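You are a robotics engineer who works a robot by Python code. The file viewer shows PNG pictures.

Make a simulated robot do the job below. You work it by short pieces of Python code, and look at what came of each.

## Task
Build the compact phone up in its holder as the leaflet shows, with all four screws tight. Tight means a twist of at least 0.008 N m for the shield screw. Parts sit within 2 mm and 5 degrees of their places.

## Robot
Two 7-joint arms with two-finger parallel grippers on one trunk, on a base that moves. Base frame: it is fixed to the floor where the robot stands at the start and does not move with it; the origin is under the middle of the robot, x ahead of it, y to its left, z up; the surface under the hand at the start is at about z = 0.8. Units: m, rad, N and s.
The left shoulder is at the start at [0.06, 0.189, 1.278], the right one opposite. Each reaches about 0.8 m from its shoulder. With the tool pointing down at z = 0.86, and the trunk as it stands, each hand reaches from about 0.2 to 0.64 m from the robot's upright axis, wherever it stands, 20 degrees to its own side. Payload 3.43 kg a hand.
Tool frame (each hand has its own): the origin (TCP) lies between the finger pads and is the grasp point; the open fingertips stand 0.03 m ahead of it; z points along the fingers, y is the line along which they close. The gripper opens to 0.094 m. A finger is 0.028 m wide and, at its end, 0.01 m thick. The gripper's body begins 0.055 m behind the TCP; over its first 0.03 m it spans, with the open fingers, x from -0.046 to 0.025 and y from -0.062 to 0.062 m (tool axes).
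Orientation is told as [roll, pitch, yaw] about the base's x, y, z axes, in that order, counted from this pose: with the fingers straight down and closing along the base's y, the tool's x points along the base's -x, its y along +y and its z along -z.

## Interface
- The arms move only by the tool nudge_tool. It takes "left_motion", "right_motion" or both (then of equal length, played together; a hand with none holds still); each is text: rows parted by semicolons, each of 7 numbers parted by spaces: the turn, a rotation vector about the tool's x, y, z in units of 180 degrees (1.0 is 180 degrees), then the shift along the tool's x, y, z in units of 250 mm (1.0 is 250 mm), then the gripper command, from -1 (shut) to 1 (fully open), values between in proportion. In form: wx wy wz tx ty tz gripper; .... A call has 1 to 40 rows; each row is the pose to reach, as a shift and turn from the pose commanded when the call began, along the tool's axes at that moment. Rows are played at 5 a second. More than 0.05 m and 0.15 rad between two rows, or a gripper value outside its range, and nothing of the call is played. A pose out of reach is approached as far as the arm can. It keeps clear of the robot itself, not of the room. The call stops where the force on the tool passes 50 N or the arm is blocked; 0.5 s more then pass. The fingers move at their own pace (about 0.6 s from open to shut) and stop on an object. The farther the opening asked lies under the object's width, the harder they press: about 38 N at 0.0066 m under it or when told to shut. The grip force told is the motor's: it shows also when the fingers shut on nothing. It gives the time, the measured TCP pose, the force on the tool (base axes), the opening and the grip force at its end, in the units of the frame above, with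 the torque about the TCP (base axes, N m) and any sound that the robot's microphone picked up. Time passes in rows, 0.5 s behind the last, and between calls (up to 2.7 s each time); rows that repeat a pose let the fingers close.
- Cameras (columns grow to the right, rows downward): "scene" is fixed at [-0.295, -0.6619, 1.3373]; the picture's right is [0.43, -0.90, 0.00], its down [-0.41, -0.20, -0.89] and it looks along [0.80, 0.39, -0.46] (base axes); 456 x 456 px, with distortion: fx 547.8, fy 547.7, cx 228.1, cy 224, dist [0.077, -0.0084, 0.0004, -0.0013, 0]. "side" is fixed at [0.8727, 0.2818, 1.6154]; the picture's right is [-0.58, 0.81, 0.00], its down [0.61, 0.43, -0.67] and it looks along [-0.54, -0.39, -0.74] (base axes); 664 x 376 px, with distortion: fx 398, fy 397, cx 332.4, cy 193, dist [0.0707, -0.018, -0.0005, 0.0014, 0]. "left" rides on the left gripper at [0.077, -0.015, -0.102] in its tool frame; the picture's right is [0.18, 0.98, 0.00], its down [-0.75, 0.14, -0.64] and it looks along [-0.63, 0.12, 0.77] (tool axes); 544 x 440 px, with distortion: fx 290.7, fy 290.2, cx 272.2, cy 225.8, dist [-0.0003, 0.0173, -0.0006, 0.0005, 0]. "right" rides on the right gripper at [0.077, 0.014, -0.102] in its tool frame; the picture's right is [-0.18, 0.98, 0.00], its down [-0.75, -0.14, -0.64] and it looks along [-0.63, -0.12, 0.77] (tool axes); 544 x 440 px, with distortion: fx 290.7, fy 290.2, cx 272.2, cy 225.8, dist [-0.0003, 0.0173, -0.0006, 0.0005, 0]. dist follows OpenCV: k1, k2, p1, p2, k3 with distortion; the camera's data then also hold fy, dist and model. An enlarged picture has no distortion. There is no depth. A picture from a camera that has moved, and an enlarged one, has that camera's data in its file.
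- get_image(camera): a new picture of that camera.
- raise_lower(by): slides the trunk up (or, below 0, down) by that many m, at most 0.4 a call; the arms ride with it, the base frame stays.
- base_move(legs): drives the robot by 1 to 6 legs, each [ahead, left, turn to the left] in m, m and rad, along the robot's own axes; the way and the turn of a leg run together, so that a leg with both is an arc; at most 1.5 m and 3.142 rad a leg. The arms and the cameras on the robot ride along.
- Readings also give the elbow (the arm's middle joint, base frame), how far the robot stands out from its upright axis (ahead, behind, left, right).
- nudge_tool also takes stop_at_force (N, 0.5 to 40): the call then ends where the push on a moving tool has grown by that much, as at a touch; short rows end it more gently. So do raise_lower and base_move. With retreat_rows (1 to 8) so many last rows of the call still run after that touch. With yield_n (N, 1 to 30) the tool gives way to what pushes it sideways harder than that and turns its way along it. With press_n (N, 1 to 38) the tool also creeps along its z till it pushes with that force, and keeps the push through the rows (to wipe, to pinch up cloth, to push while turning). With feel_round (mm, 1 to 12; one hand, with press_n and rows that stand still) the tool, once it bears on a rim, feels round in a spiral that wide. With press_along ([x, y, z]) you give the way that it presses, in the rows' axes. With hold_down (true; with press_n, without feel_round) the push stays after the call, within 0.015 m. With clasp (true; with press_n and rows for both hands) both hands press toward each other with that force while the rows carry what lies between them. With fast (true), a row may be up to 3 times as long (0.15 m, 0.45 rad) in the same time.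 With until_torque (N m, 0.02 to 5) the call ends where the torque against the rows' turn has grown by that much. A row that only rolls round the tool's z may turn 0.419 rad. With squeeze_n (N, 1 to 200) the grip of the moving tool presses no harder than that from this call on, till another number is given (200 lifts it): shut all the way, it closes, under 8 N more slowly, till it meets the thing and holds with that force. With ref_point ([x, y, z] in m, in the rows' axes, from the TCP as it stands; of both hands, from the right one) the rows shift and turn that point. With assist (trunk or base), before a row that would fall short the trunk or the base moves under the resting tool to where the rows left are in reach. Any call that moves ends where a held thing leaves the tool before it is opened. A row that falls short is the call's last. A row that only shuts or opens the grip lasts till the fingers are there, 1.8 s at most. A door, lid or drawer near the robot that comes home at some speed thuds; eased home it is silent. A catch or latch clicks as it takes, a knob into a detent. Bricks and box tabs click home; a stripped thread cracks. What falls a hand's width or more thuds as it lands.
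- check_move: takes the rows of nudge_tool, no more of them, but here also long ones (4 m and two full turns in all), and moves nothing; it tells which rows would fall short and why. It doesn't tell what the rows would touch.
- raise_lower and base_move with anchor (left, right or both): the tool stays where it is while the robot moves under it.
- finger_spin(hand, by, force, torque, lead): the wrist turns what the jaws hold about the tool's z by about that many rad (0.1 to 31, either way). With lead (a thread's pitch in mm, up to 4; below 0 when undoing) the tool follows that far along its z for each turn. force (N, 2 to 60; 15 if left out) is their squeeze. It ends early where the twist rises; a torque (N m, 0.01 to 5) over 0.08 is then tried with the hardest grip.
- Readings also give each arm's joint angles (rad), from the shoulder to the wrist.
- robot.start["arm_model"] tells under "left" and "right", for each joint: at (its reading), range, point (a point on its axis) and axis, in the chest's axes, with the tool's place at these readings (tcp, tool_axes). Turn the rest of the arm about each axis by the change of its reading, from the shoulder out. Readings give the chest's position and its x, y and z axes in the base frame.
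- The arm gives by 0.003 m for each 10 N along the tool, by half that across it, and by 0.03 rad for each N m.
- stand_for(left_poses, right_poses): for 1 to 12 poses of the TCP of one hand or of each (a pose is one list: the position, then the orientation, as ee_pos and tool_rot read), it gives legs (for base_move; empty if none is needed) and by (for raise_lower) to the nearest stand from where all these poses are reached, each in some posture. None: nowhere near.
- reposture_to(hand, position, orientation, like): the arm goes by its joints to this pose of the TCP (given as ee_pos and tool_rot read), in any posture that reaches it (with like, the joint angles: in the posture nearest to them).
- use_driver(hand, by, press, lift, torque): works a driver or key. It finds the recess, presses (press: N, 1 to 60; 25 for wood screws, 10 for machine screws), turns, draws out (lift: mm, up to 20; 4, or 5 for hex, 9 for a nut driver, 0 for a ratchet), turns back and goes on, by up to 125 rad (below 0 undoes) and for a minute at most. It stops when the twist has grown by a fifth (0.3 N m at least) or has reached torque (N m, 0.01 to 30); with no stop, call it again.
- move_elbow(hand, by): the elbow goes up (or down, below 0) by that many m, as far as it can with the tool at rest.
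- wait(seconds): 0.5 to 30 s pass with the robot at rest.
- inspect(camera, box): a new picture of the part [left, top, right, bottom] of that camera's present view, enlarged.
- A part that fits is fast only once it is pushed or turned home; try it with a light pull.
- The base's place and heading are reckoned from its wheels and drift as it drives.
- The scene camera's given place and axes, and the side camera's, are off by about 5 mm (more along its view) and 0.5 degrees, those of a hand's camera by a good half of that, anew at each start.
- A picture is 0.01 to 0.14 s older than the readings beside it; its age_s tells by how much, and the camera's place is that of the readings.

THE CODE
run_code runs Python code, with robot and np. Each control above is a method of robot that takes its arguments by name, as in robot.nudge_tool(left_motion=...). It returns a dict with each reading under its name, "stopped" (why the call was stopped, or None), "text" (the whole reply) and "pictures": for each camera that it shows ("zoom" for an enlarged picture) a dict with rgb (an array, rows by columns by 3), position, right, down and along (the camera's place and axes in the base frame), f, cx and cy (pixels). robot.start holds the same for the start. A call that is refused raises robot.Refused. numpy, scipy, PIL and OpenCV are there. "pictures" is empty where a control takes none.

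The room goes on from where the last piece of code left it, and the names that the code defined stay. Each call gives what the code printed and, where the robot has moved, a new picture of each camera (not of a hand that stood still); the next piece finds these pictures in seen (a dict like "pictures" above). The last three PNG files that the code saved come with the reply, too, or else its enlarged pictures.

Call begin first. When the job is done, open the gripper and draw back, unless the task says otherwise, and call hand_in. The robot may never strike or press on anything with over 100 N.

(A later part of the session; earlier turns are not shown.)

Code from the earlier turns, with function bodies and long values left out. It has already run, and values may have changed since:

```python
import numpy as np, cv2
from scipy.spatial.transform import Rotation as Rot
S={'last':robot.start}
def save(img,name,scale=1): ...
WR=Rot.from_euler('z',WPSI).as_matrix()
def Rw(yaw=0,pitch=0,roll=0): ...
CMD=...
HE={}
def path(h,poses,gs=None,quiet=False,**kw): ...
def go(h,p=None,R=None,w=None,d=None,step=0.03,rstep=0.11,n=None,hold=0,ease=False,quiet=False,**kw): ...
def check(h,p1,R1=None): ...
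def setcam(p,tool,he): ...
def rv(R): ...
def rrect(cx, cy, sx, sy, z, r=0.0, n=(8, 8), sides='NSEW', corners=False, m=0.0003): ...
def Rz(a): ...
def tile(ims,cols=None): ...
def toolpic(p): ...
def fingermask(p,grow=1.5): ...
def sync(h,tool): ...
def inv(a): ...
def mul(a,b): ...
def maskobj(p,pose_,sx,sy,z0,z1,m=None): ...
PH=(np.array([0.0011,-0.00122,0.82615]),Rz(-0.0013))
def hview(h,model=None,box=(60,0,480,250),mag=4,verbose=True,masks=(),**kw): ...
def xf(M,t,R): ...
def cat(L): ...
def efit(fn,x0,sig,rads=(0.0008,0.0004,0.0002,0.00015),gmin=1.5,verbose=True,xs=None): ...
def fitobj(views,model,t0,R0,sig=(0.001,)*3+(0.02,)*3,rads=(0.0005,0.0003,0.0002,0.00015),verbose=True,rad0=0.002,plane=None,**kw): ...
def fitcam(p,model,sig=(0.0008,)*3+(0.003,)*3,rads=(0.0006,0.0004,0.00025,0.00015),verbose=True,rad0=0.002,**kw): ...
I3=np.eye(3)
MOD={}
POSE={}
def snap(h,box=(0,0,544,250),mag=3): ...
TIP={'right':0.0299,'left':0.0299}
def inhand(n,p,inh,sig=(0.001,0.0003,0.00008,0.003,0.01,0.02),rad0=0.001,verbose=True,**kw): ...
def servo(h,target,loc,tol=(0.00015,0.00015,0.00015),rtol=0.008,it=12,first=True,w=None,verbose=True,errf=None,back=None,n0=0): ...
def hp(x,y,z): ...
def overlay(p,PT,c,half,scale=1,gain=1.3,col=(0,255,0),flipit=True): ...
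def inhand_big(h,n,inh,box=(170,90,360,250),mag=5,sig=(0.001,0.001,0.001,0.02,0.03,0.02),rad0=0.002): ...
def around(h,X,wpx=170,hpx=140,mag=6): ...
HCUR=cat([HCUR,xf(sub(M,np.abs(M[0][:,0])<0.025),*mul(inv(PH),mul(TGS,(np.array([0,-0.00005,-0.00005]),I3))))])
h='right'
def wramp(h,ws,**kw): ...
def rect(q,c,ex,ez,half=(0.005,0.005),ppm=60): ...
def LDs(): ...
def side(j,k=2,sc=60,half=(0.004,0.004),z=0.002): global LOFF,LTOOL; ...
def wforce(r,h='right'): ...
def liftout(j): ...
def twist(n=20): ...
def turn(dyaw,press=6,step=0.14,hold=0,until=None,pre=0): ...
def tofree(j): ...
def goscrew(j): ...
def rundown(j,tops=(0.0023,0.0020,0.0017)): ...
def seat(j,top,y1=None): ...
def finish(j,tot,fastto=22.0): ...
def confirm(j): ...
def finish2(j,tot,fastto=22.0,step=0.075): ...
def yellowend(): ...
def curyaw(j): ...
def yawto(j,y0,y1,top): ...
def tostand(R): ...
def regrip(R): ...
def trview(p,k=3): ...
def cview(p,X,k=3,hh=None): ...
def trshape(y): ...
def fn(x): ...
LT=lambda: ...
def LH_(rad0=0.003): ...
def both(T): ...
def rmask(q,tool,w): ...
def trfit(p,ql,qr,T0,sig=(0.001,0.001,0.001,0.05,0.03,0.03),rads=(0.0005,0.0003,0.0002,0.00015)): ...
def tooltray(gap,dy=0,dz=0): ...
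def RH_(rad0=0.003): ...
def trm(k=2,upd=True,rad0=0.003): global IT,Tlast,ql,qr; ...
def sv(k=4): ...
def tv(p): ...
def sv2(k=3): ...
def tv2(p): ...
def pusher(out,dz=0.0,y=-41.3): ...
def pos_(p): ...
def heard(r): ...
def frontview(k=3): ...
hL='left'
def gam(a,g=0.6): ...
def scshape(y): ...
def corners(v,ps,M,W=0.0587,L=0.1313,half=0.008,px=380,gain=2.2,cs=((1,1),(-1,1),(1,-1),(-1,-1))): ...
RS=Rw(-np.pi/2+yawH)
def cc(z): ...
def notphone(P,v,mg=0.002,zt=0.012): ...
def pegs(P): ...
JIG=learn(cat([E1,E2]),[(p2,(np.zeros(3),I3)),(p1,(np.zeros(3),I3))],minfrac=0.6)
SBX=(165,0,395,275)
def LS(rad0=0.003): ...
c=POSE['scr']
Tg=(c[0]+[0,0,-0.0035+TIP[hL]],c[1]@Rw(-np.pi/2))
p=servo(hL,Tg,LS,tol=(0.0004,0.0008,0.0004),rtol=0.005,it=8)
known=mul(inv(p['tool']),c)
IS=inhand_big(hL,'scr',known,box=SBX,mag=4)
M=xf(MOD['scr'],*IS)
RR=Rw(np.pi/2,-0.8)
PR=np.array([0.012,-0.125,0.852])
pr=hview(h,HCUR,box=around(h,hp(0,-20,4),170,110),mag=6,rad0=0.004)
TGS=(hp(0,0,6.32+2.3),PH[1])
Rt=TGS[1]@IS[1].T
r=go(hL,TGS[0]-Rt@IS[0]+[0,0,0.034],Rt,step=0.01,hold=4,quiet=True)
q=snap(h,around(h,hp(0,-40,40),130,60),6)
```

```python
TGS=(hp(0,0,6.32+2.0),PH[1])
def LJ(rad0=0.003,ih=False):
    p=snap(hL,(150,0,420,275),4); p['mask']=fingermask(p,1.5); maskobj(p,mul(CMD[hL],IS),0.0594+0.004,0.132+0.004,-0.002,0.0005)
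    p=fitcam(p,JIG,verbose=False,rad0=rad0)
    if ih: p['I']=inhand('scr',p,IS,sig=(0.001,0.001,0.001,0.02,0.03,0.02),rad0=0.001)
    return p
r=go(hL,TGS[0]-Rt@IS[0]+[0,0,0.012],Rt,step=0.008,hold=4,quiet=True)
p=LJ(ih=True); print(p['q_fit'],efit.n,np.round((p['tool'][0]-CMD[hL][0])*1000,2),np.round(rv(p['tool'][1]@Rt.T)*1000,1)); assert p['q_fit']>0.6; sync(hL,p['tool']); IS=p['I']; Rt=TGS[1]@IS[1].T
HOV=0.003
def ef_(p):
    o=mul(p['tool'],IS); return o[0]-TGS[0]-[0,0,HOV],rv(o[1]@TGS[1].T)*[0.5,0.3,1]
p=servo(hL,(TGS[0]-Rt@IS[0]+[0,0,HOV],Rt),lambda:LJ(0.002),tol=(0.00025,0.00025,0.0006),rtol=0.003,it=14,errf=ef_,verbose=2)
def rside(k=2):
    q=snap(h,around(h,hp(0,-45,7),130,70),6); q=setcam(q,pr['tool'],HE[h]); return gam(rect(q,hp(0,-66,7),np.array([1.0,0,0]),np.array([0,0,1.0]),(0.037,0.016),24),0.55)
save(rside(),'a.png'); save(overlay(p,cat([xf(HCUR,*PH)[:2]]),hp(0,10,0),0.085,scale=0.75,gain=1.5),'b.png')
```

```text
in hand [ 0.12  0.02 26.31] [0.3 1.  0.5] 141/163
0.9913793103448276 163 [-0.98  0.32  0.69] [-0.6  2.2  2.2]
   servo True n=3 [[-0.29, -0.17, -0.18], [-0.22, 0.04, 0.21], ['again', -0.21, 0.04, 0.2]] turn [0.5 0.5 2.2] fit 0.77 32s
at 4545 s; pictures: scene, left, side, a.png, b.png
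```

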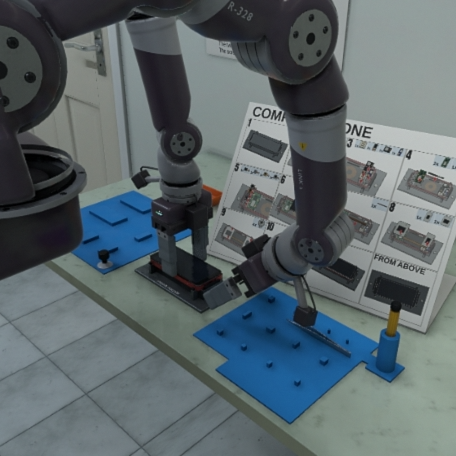

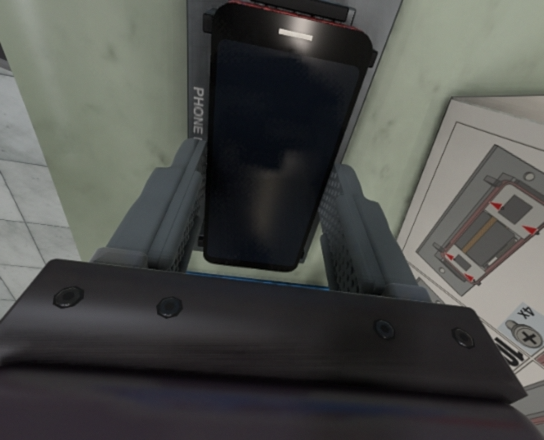

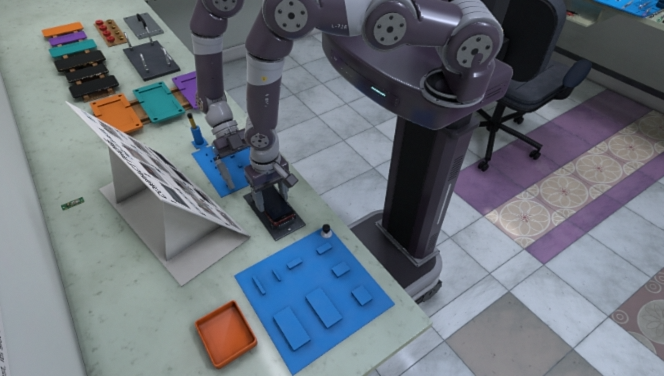

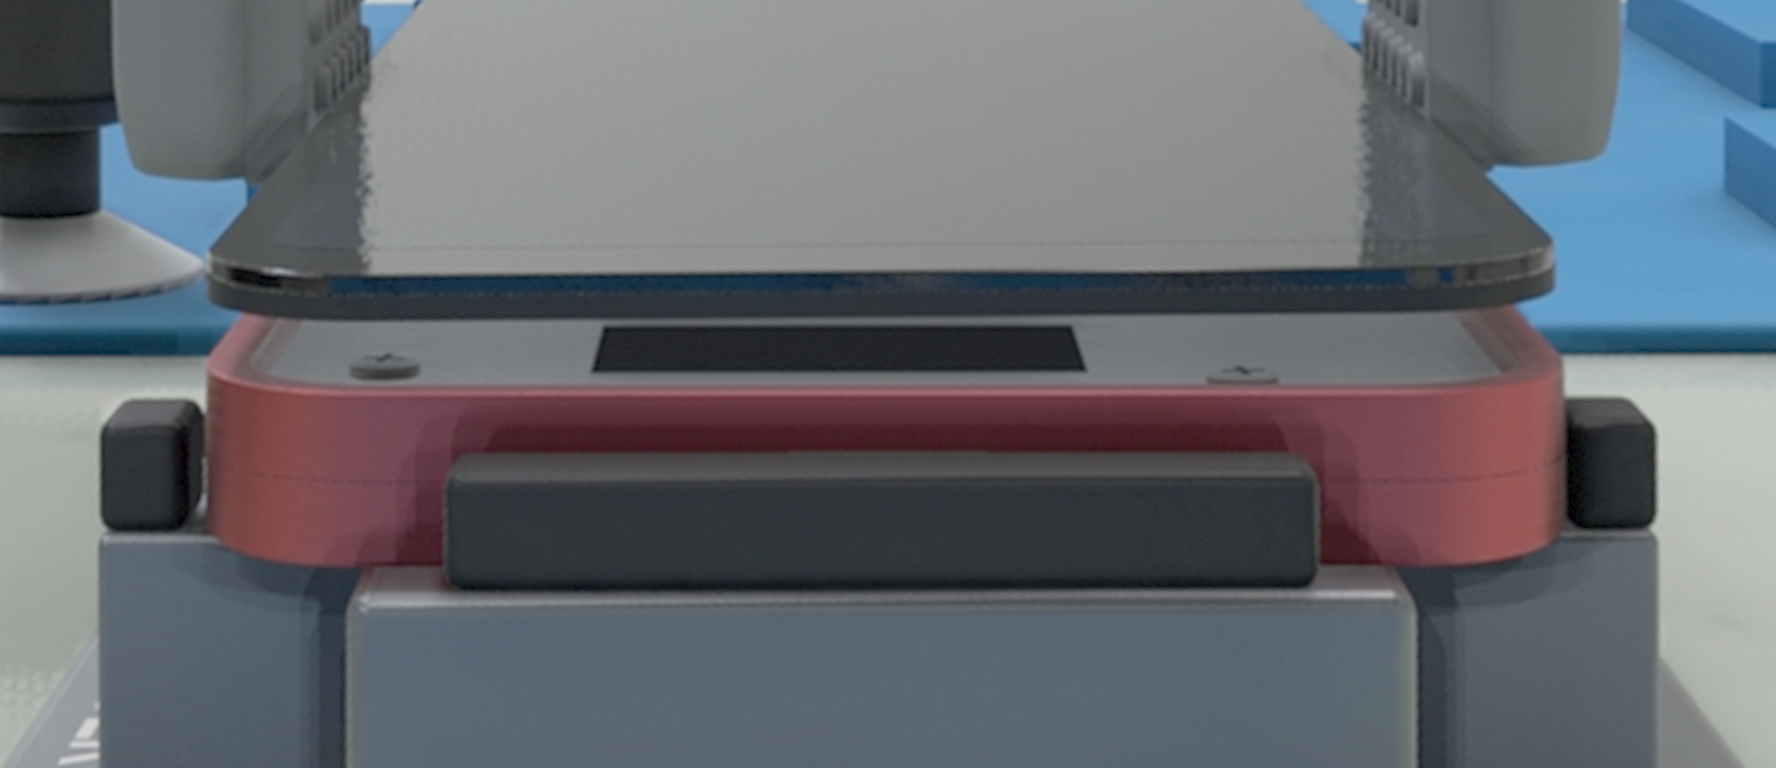

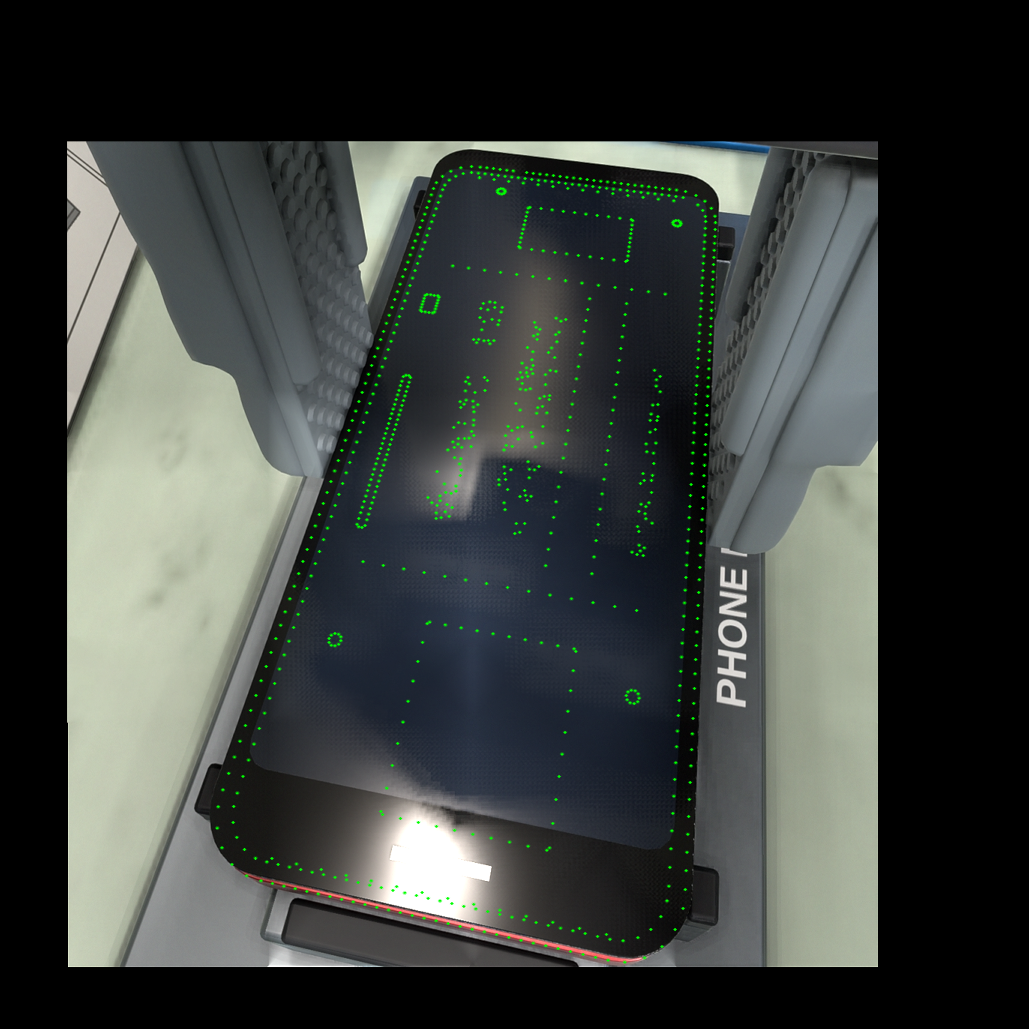

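```python
def lforce(r): return WR.T@np.array(r.get('left_mean force',r['left_force']))
HOV=0.0
for k,d in enumerate(([0.00015,0,-0.0012],[0,0,-0.001],[0,0,-0.0008],[0,0,-0.0006])):
    r=go(hL,d=d,n=2,hold=5,quiet=True); F=lforce(r); p=LJ(0.002); e,er=ef_(p); print(np.round(F,1),np.round(e*1000,2),np.round(er*1000,1),'%.2f'%p['q_fit'],r['left_gripper_width'],heard(r))
    if F[2]>1.0 or e[2]<0.0004: break
save(rside(),'a.png')
```

```text
[ 0.2 -0.1  0.1] [ 0.   -0.08  2.25] [0.7 0.7 2.3] 0.77 0.0588 []
[-0.1  0.   0.5] [-0.57  0.53  1.47] [0.7 0.4 2.3] 0.74 0.0588 []
[-1.1  0.3  2. ] [-0.49  0.49  1.35] [ 0.7 -0.   2.6] 0.72 0.0588 []
at 4550 s; pictures: scene, side, a.png
```

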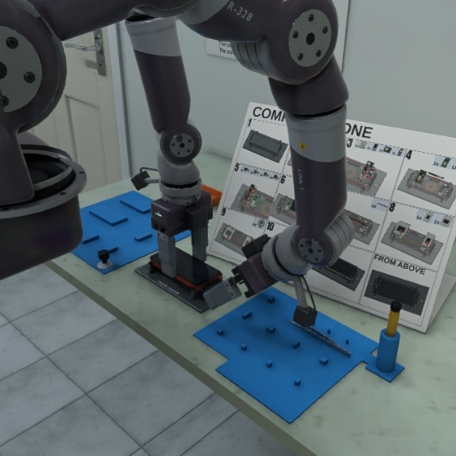

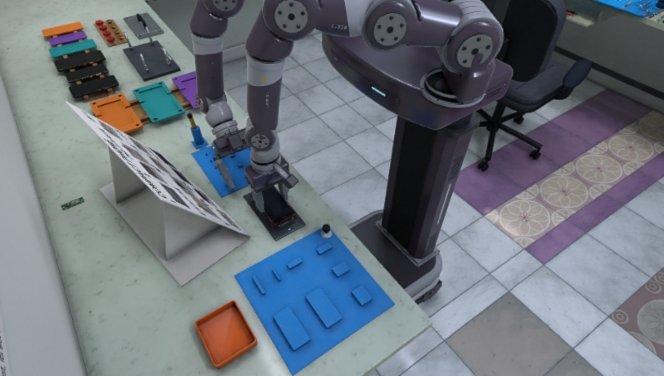

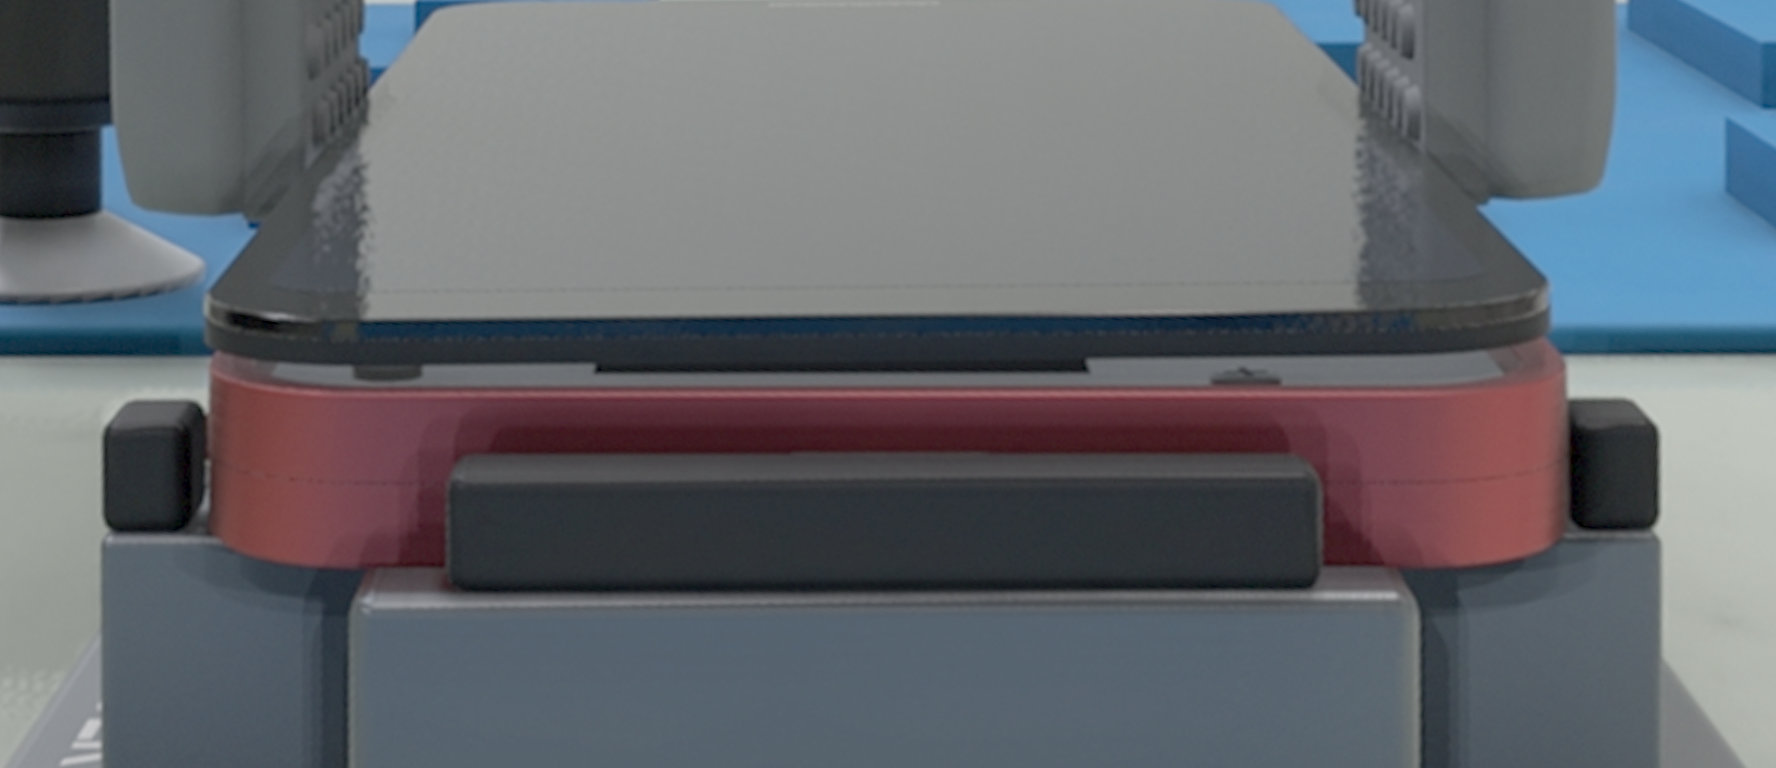

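```python
T_=(TGS[0]-Rt@IS[0]+[0,0,0.0015],Rt)
CMD[hL]=(CMD[hL][0]+[-0.0003,0.0003,0.0],Rz(0.0022)@CMD[hL][1])
for k in range(14):
    r=path(hL,[(T_[0]+[0,0,0.002],Rt)]*3+[(T_[0]+[0,0,0.0008],Rt)]+[T_]*7,quiet=True); F=lforce(r); p=LJ(0.002); e,er=ef_(p)
    print(np.round(F,1),np.round(e*1000,2),np.round(er*1000,1),'%.2f'%p['q_fit'])
    if np.abs(e[:2]).max()<0.0002 and e[2]<0.0021 and abs(er[2])<0.0025: break
    CMD[hL]=(CMD[hL][0]+(e-[0,0,0.0015])/(k+2.0),Rz(er[2]*0.4)@CMD[hL][1])
I2=inhand('scr',p,IS,sig=(0.001,0.001,0.001,0.02,0.03,0.02),rad0=0.001)
save(rside(),'a.png')
```

```text
[-0.1  0.1 -0.4] [0.33 0.09 2.18] [ 1.2  0.5 -6.2] 0.77
[-0.2  0.  -0. ] [-0.21 -0.4   2.1 ] [ 1.1  0.5 -6.2] 0.77
[ 0.1  0.  -0.2] [-0.44  0.    2.26] [1.4 0.8 2.5] 0.75
[0.  0.1 0.4] [ 0.05 -0.31  2.01] [1.6 1.  2.5] 0.77
[0.2 0.1 2. ] [ 0.12 -0.1   1.94] [1.6 1.2 2.5] 0.77
[ 0.7 -0.1  2.6] [-0.06  0.07  1.87] [1.7 1.6 3.1] 0.77
[-0.2 -0.   2.2] [ 0.12 -0.09  1.98] [-0.4  0.8 -5.8] 0.78
[ 0.7 -0.9  2.1] [-0.04  0.11  2.  ] [-0.8  0.3 -5.3] 0.75
[-0.1  0.3  2.2] [ 0.19 -0.06  1.91] [-0.   1.4  3.2] 0.77
[0.1 0.3 2.2] [ 0.26 -0.01  1.91] [0.1 1.4 3.3] 0.79
[ 0.4 -1.3  3.4] [ 0.49 -0.3   1.87] [-0.3  1.5 -4. ] 0.80
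[0.  0.3 1.8] [ 0.55 -0.25  1.9 ] [ 0.5  1.7 -5.4] 0.81
[-0.2  0.3  1.6] [0.36 0.07 1.84] [1.  2.3 3.1] 0.78
[0.5 0.2 2.6] [ 0.78 -0.23  1.84] [0.8 2.3 3.2] 0.80
   in hand [ 0.14  0.04 26.26] [ 5.5 -0.1  0.5] 133/162
at 4582 s; pictures: scene, side, a.png
```

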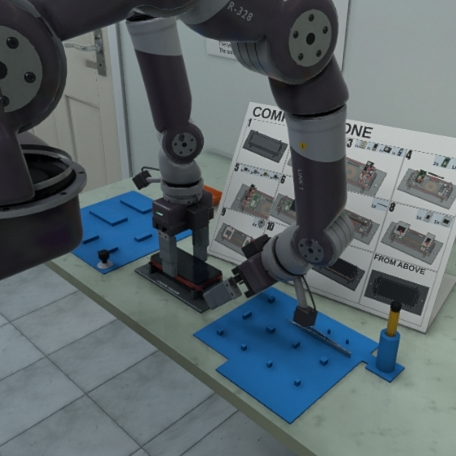

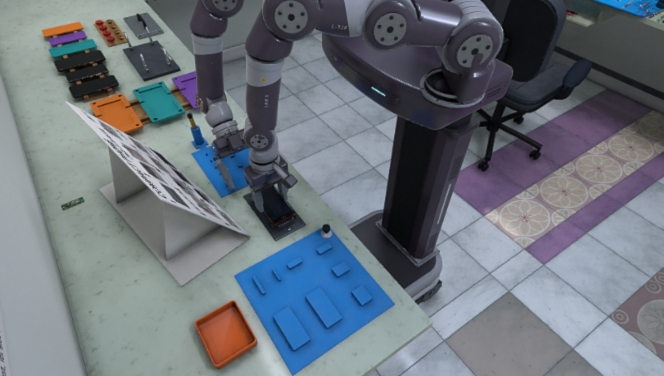

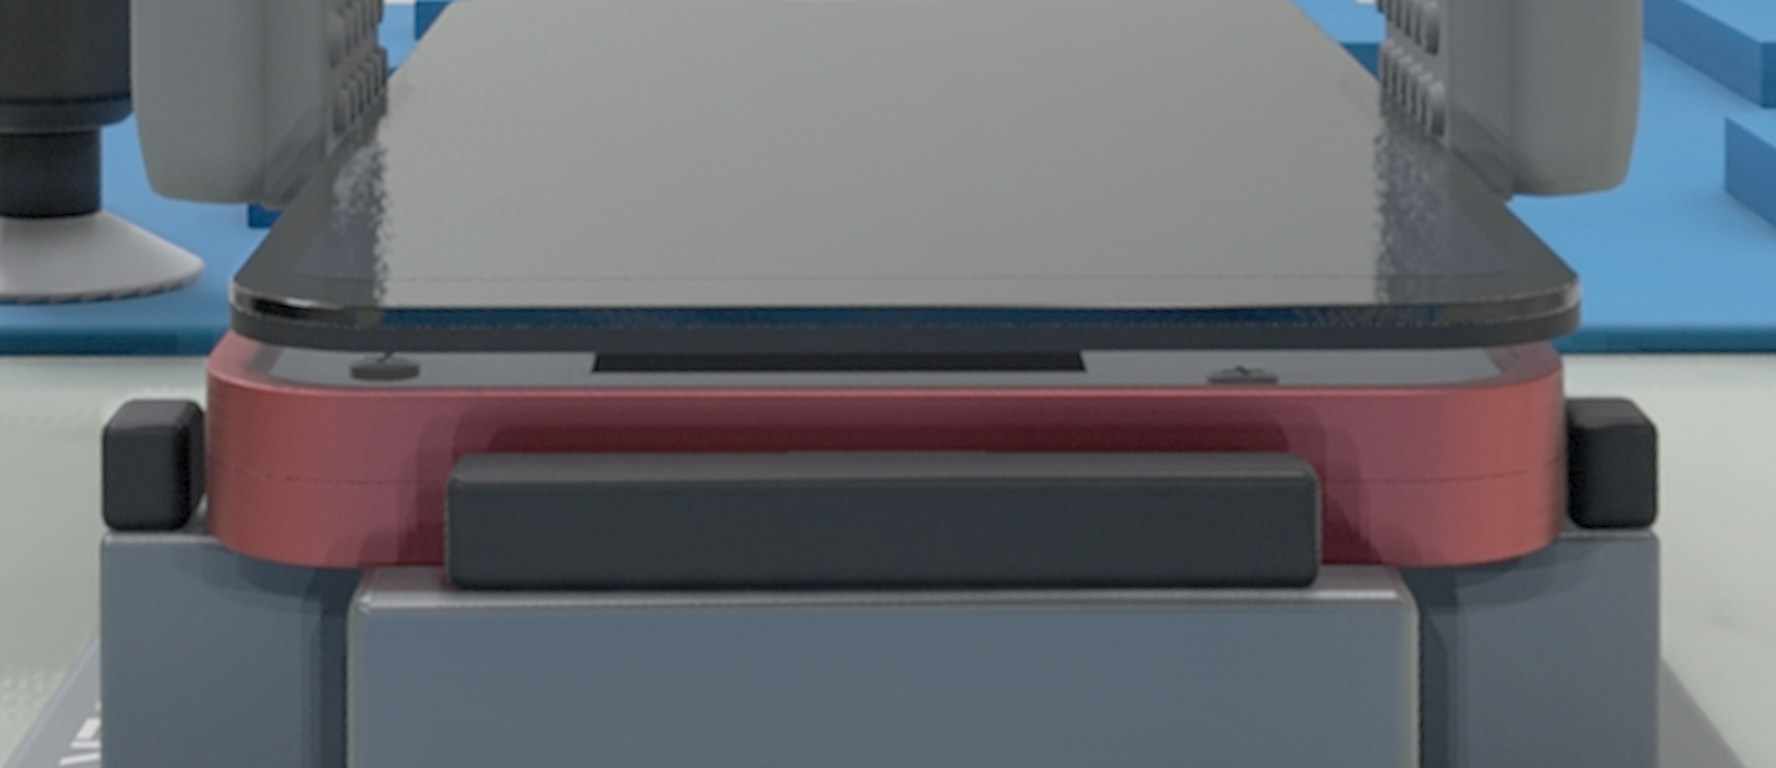

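```python
IS=I2; Rt=TGS[1]@IS[1].T; T_=(TGS[0]-Rt@IS[0]+[0,0,0.0019],Rt)
CMD[hL]=(CMD[hL][0]+[0.0002,0,0.0],CMD[hL][1]); ok=False
for k in range(14):
    r=path(hL,[(T_[0]+[0,0,0.002],Rt)]*3+[(T_[0]+[0,0,0.0008],Rt)]+[T_]*7,quiet=True); F=lforce(r); p=LJ(0.002); e,er=ef_(p)
    print(np.round(F,1),np.round(e*1000,2),np.round(er*1000,1),'%.2f'%p['q_fit'])
    if np.abs(e[:2]).max()<0.0002 and e[2]<0.0026 and abs(er[2])<0.0038 and F[2]<2.5: ok=True; break
    CMD[hL]=(CMD[hL][0]+(e-[0,0,0.002])/(k+2.5),Rz(er[2]*0.3)@CMD[hL][1])
save(rside(),'b.png')
if ok:
    r=go(hL,w=0.066,n=1,hold=3); r=go(hL,d=[0,0,0.012],step=0.004,hold=3,quiet=True); r=go(hL,w=0.09,n=4,hold=2,quiet=True)
    save(rside(),'a.png')
```

```text
[0.6 0.7 1.8] [-0.09 -0.39  2.19] [1.2 0.9 2.2] 0.74
[-0.4  0.2  0.5] [-0.42  0.03  1.32] [1.1 0.3 2.7] 0.72
[ 0.  -0.1  0.8] [-0.27  0.11  1.37] [1.3 0.5 2.7] 0.72
[ 0.5 -0.5  2.1] [0.04 0.05 2.14] [ 1.3  1.3 -5.3] 0.76
[-0.4  0.5 -0.1] [-0.42  0.54  1.39] [ 1.7  0.8 -6. ] 0.71
[0.4 0.3 2.1] [ 0.4  -0.01  2.12] [ 1.7  1.4 -5.9] 0.77
[ 0.7 -0.4  2.4] [0.19 0.28 2.25] [-1.   0.1  3.2] 0.70
[-0.5  0.3  0.7] [0.46 0.07 2.27] [-0.5  0.1  2.8] 0.74
[-0.1  0.4  1.8] [0.15 0.54 2.21] [-0.7  0.4  2.7] 0.71
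[-0.4  0.3  1. ] [-0.23 -0.39  2.25] [-0.7  0.2  2.8] 0.72
[ 0.9 -0.3  2. ] [0.16 0.12 2.24] [-1.   0.1  3. ] 0.72
L t=4608 cmd [  0.62  -1.31 862.63] [ 0.016 -0.002 -1.574] rd-cmd [ 0.5 -1.5 -0.1] F [-0.2  0.1  0.3] w=65.4 gf=0.0
at 4612 s; pictures: scene, left, side, b.png, a.png
```

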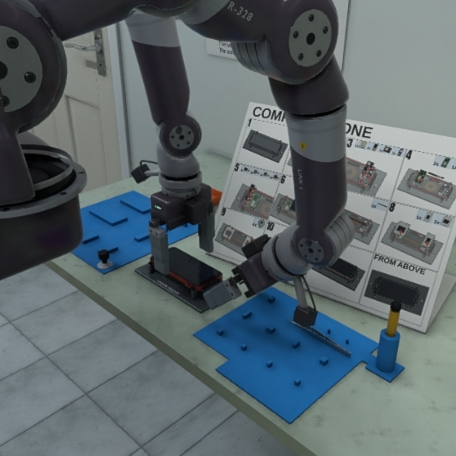

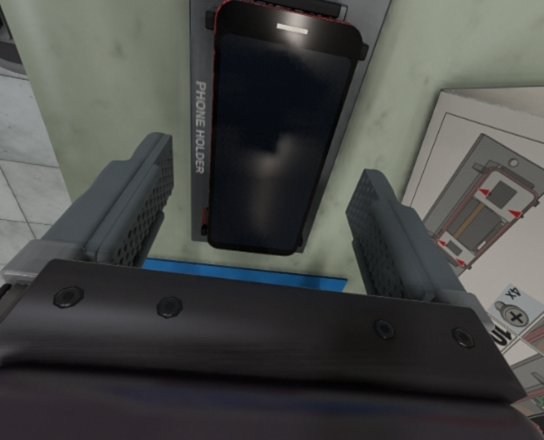

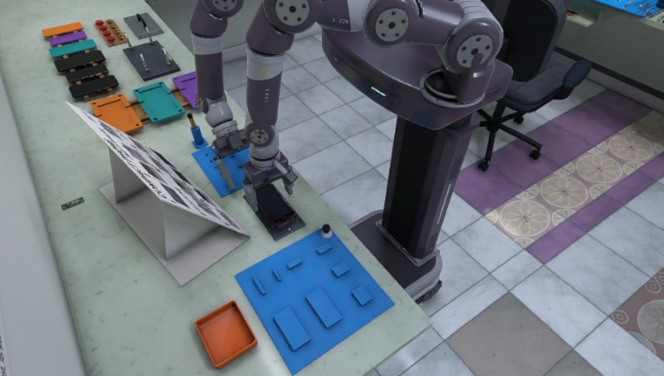

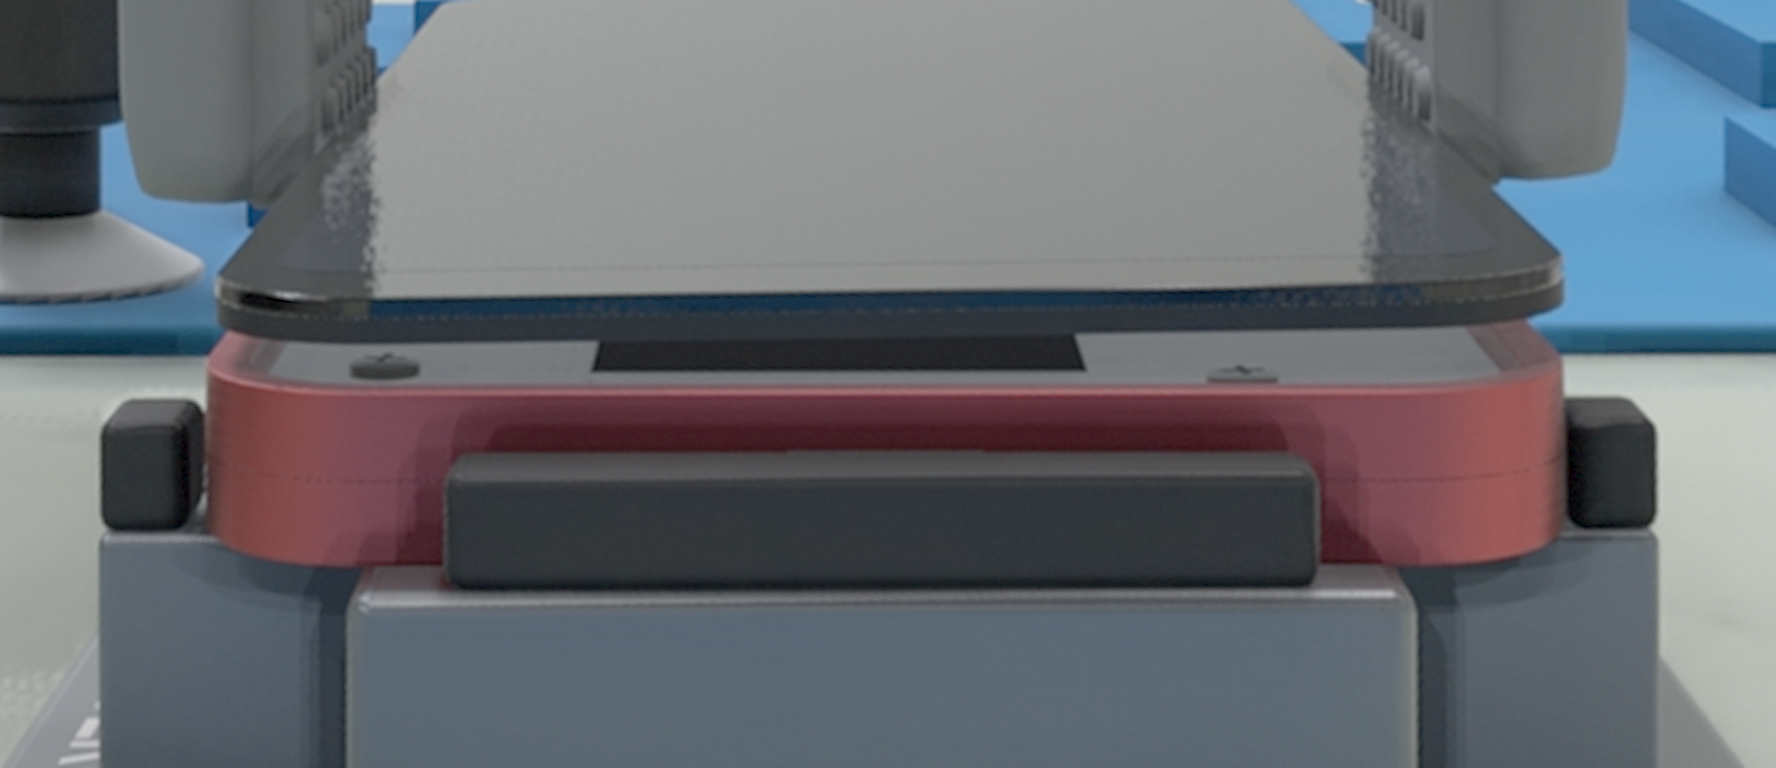

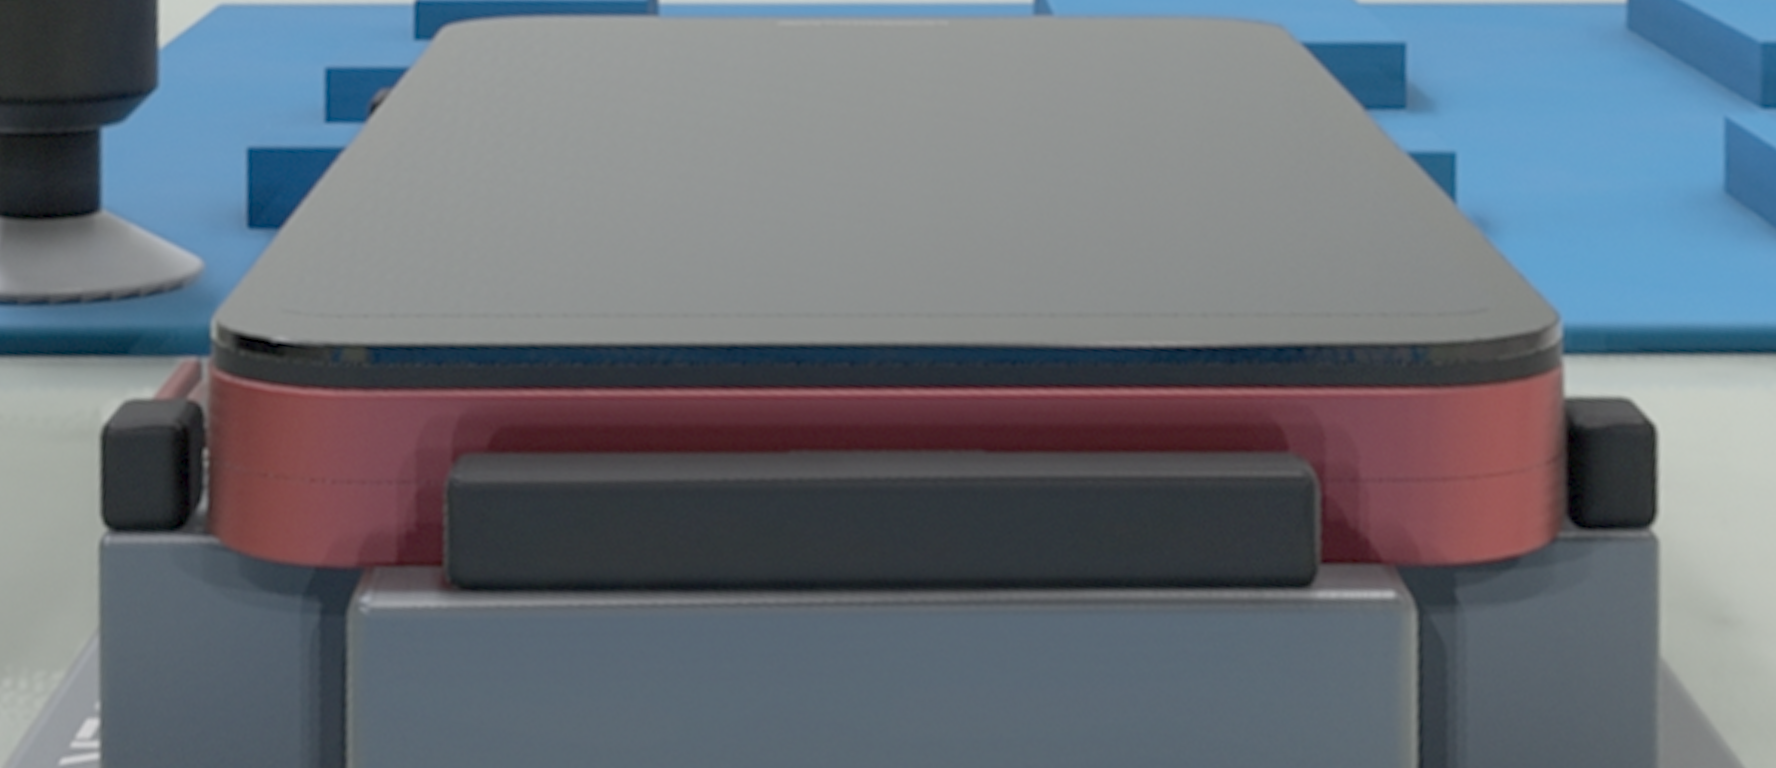

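```python
def LJ2(rad0=0.003):
    p=snap(hL,(150,0,420,275),4); p['mask']=fingermask(p,1.5); m0=p['mask'].copy(); maskobj(p,TGS,0.0594+0.002,0.132+0.002,-0.002,0.0005)
    p=fitcam(p,JIG,verbose=False,rad0=rad0); p['mask']=m0; return p
def scrpose(p):
    o=fitobj(p,MOD['scr'],*TGS,sig=(0.001,0.001,0.0003,0.002,0.002,0.02),rad0=0.001,verbose=False); o_=mul(inv(TGS),o)
    print('screen off',np.round(o_[0]*1000,2),np.round(rv(o_[1])*1000,1),'%d/%d'%(efit.inl,efit.n),'loc %.2f'%p['q_fit']); return o
r=go(hL,d=[0,0.008,0.0],hold=4,quiet=True)
p=LJ2(); sync(hL,p['tool']); o=scrpose(p)
save(tile(corners(p,o,cat([xf(MOD['scr'],*o)[:2]]),gain=1.8)),'a.png')
```

```text
screen off [ 0.06 -0.01 -0.16] [0.7 0.8 0.4] 160/188 loc 0.91
at 4613 s; pictures: scene, left, side, a.png
```

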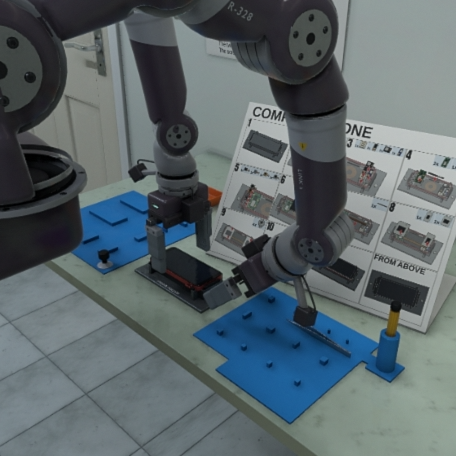

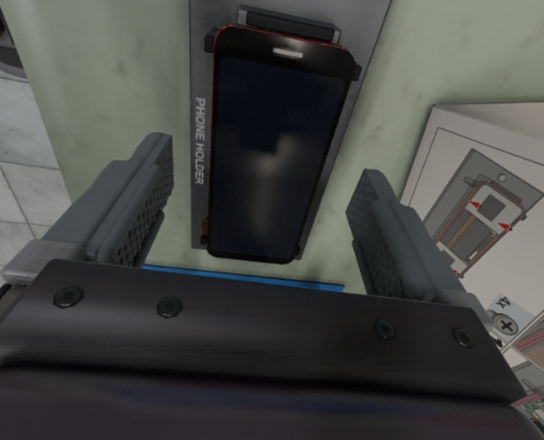

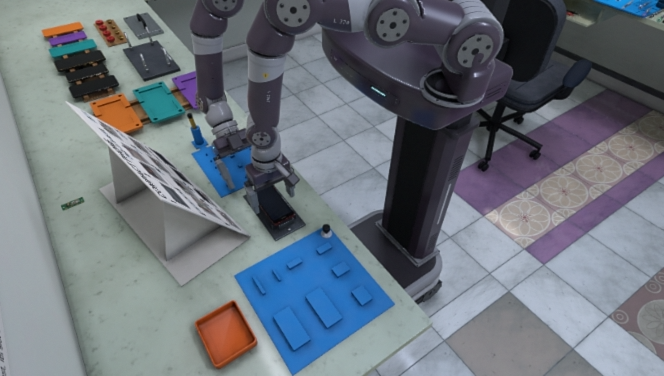

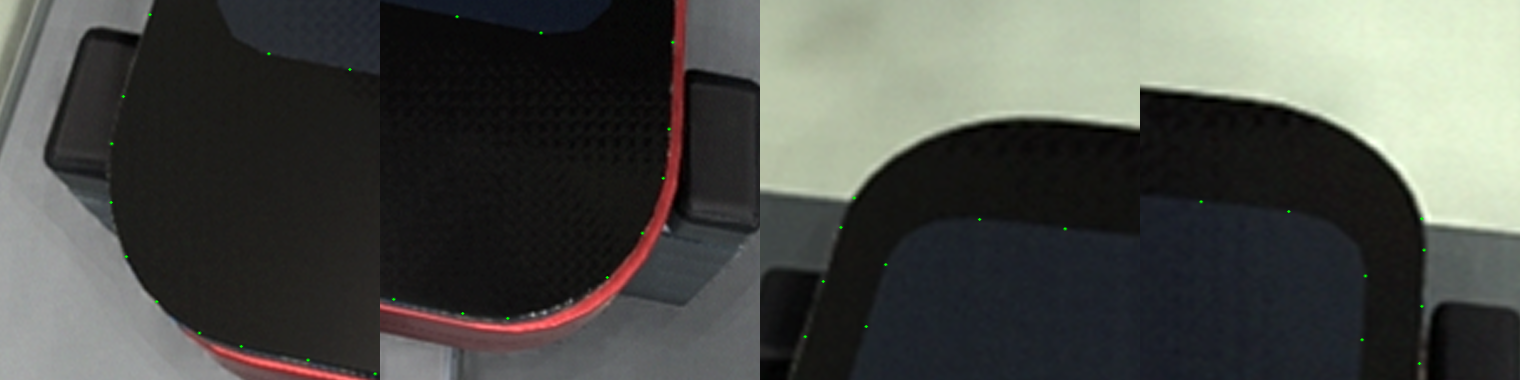

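```python
r=go(hL,hp(14,50,55),RS,hold=4,quiet=True)
p=snap(hL,(130,60,420,270),5); p['mask']=fingermask(p,1.5)
q=fitcam(p,xf(MOD['scr'],*TGS),sig=(0.001,)*3+(0.003,)*3,verbose=True,rad0=0.003,rads=(0.001,0.0006,0.0004,0.00025,0.00015)); sync(hL,q['tool'])
HO=xf(rrect(0,0,0.0594,0.132,0.00622,r=0.008,n=(40,90),corners=True),*PH); HB=xf(rrect(0,0,0.0594,0.132,-0.001,r=0.008,n=(40,90),corners=True),*PH)
ims=[]
for c_ in (hp(-26,60,6),hp(0,65,4),hp(26,60,6)):
    v=cview(q,c_,2); ims.append(overlay(v,cat([HO,HB]),c_,0.008,scale=3.0,gain=1.8))
save(tile(ims),'a.png'); print(q['position'])
```

```text
cam inl 123/145 tool [ 15.19  48.77 881.39] [ 0.0024 -0.0019 -1.5715] -cmd [0.02 0.01 0.24] [-1.9 -2.4  0.6]
[0.0039 0.1231 0.9776]
at 4614 s; pictures: scene, left, side, a.png
```

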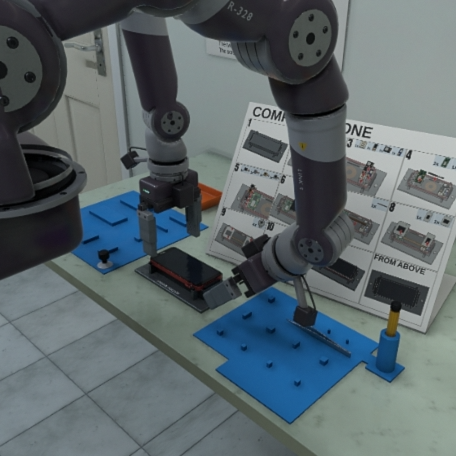

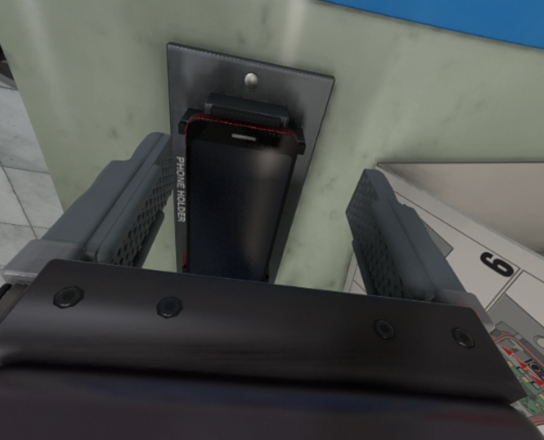

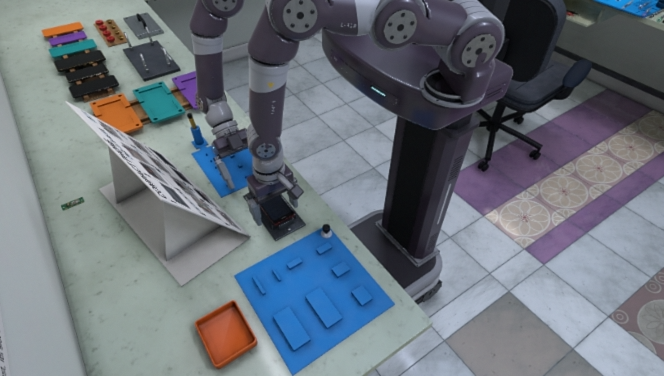

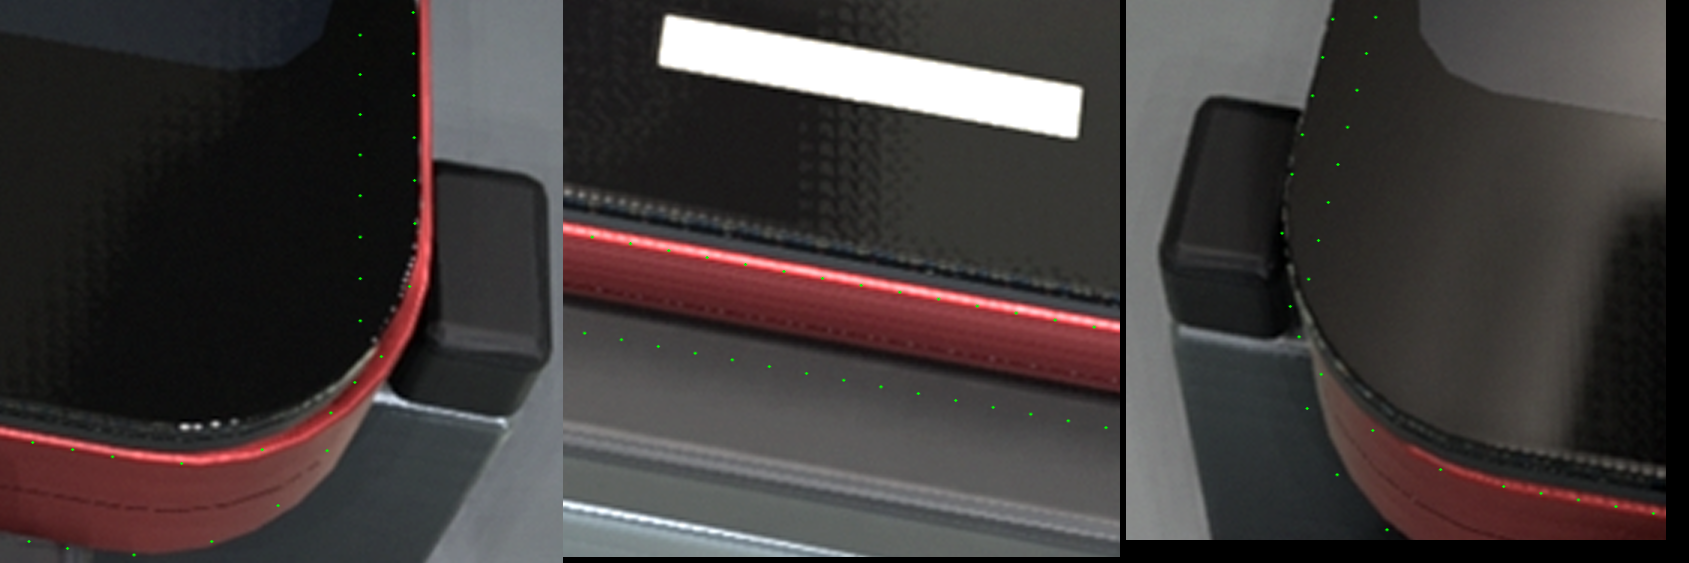

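```python
r=go(hL,hp(-0.3,30,46),RS,w=0.07,n=5,hold=4,quiet=True)
def LSc(rad0=0.003):
    p=snap(hL,(150,20,420,275),4); p['mask']=fingermask(p,1.5); return fitcam(p,xf(MOD['scr'],*TGS),sig=(0.001,)*3+(0.003,)*3,verbose=False,rad0=rad0,rads=(0.001,0.0006,0.0004,0.00025,0.00015))
p=LSc(); print(p['q_fit']); sync(hL,p['tool'])
p=servo(hL,(hp(-0.25,30,8.32-5.5+30),Rz(0.003)@RS),LSc,tol=(0.0003,0.001,0.0008),rtol=0.006,it=6)
r=wramp(hL,[0.0582]*7); print(r['left_gripper_width'],r['left_gripper_force'],np.round(lforce(r),1))
r=wramp(hL,[0.068]*4); r=go(hL,d=[0,0,0.015],step=0.005,quiet=True)
def topend():
    r=go(hL,hp(14,50,55),RS,w=0.09,n=5,hold=4,quiet=True)
    p=snap(hL,(130,60,420,270),5); p['mask']=fingermask(p,1.5)
    q=fitcam(p,xf(MOD['scr'],*TGS),sig=(0.001,)*3+(0.003,)*3,verbose=True,rad0=0.003,rads=(0.001,0.0006,0.0004,0.00025,0.00015)); sync(hL,q['tool'])
    return tile([overlay(cview(q,c_,2),HO,c_,0.008,scale=3.0,gain=1.8) for c_ in (hp(-26,60,6),hp(0,65,4),hp(26,60,6))])
save(topend(),'a.png'); save(rside(),'b.png')
```

```text
0.91875
   servo True n=2 [[-0.19, 0.39, -0.19], ['again', -0.17, 0.37, -0.16]] turn [0.6 1.4 5.9] fit 0.87 19s
0.0591 5.0 [-0.2  0.2  0.1]
   cam inl 123/145 tool [ 15.71  48.79 881.06] [-0.0031  0.0029 -1.5665] -cmd [ 0.55  0.02 -0.09] [2.9 3.1 5.6]
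at 4624 s; pictures: scene, side, a.png, b.png
```

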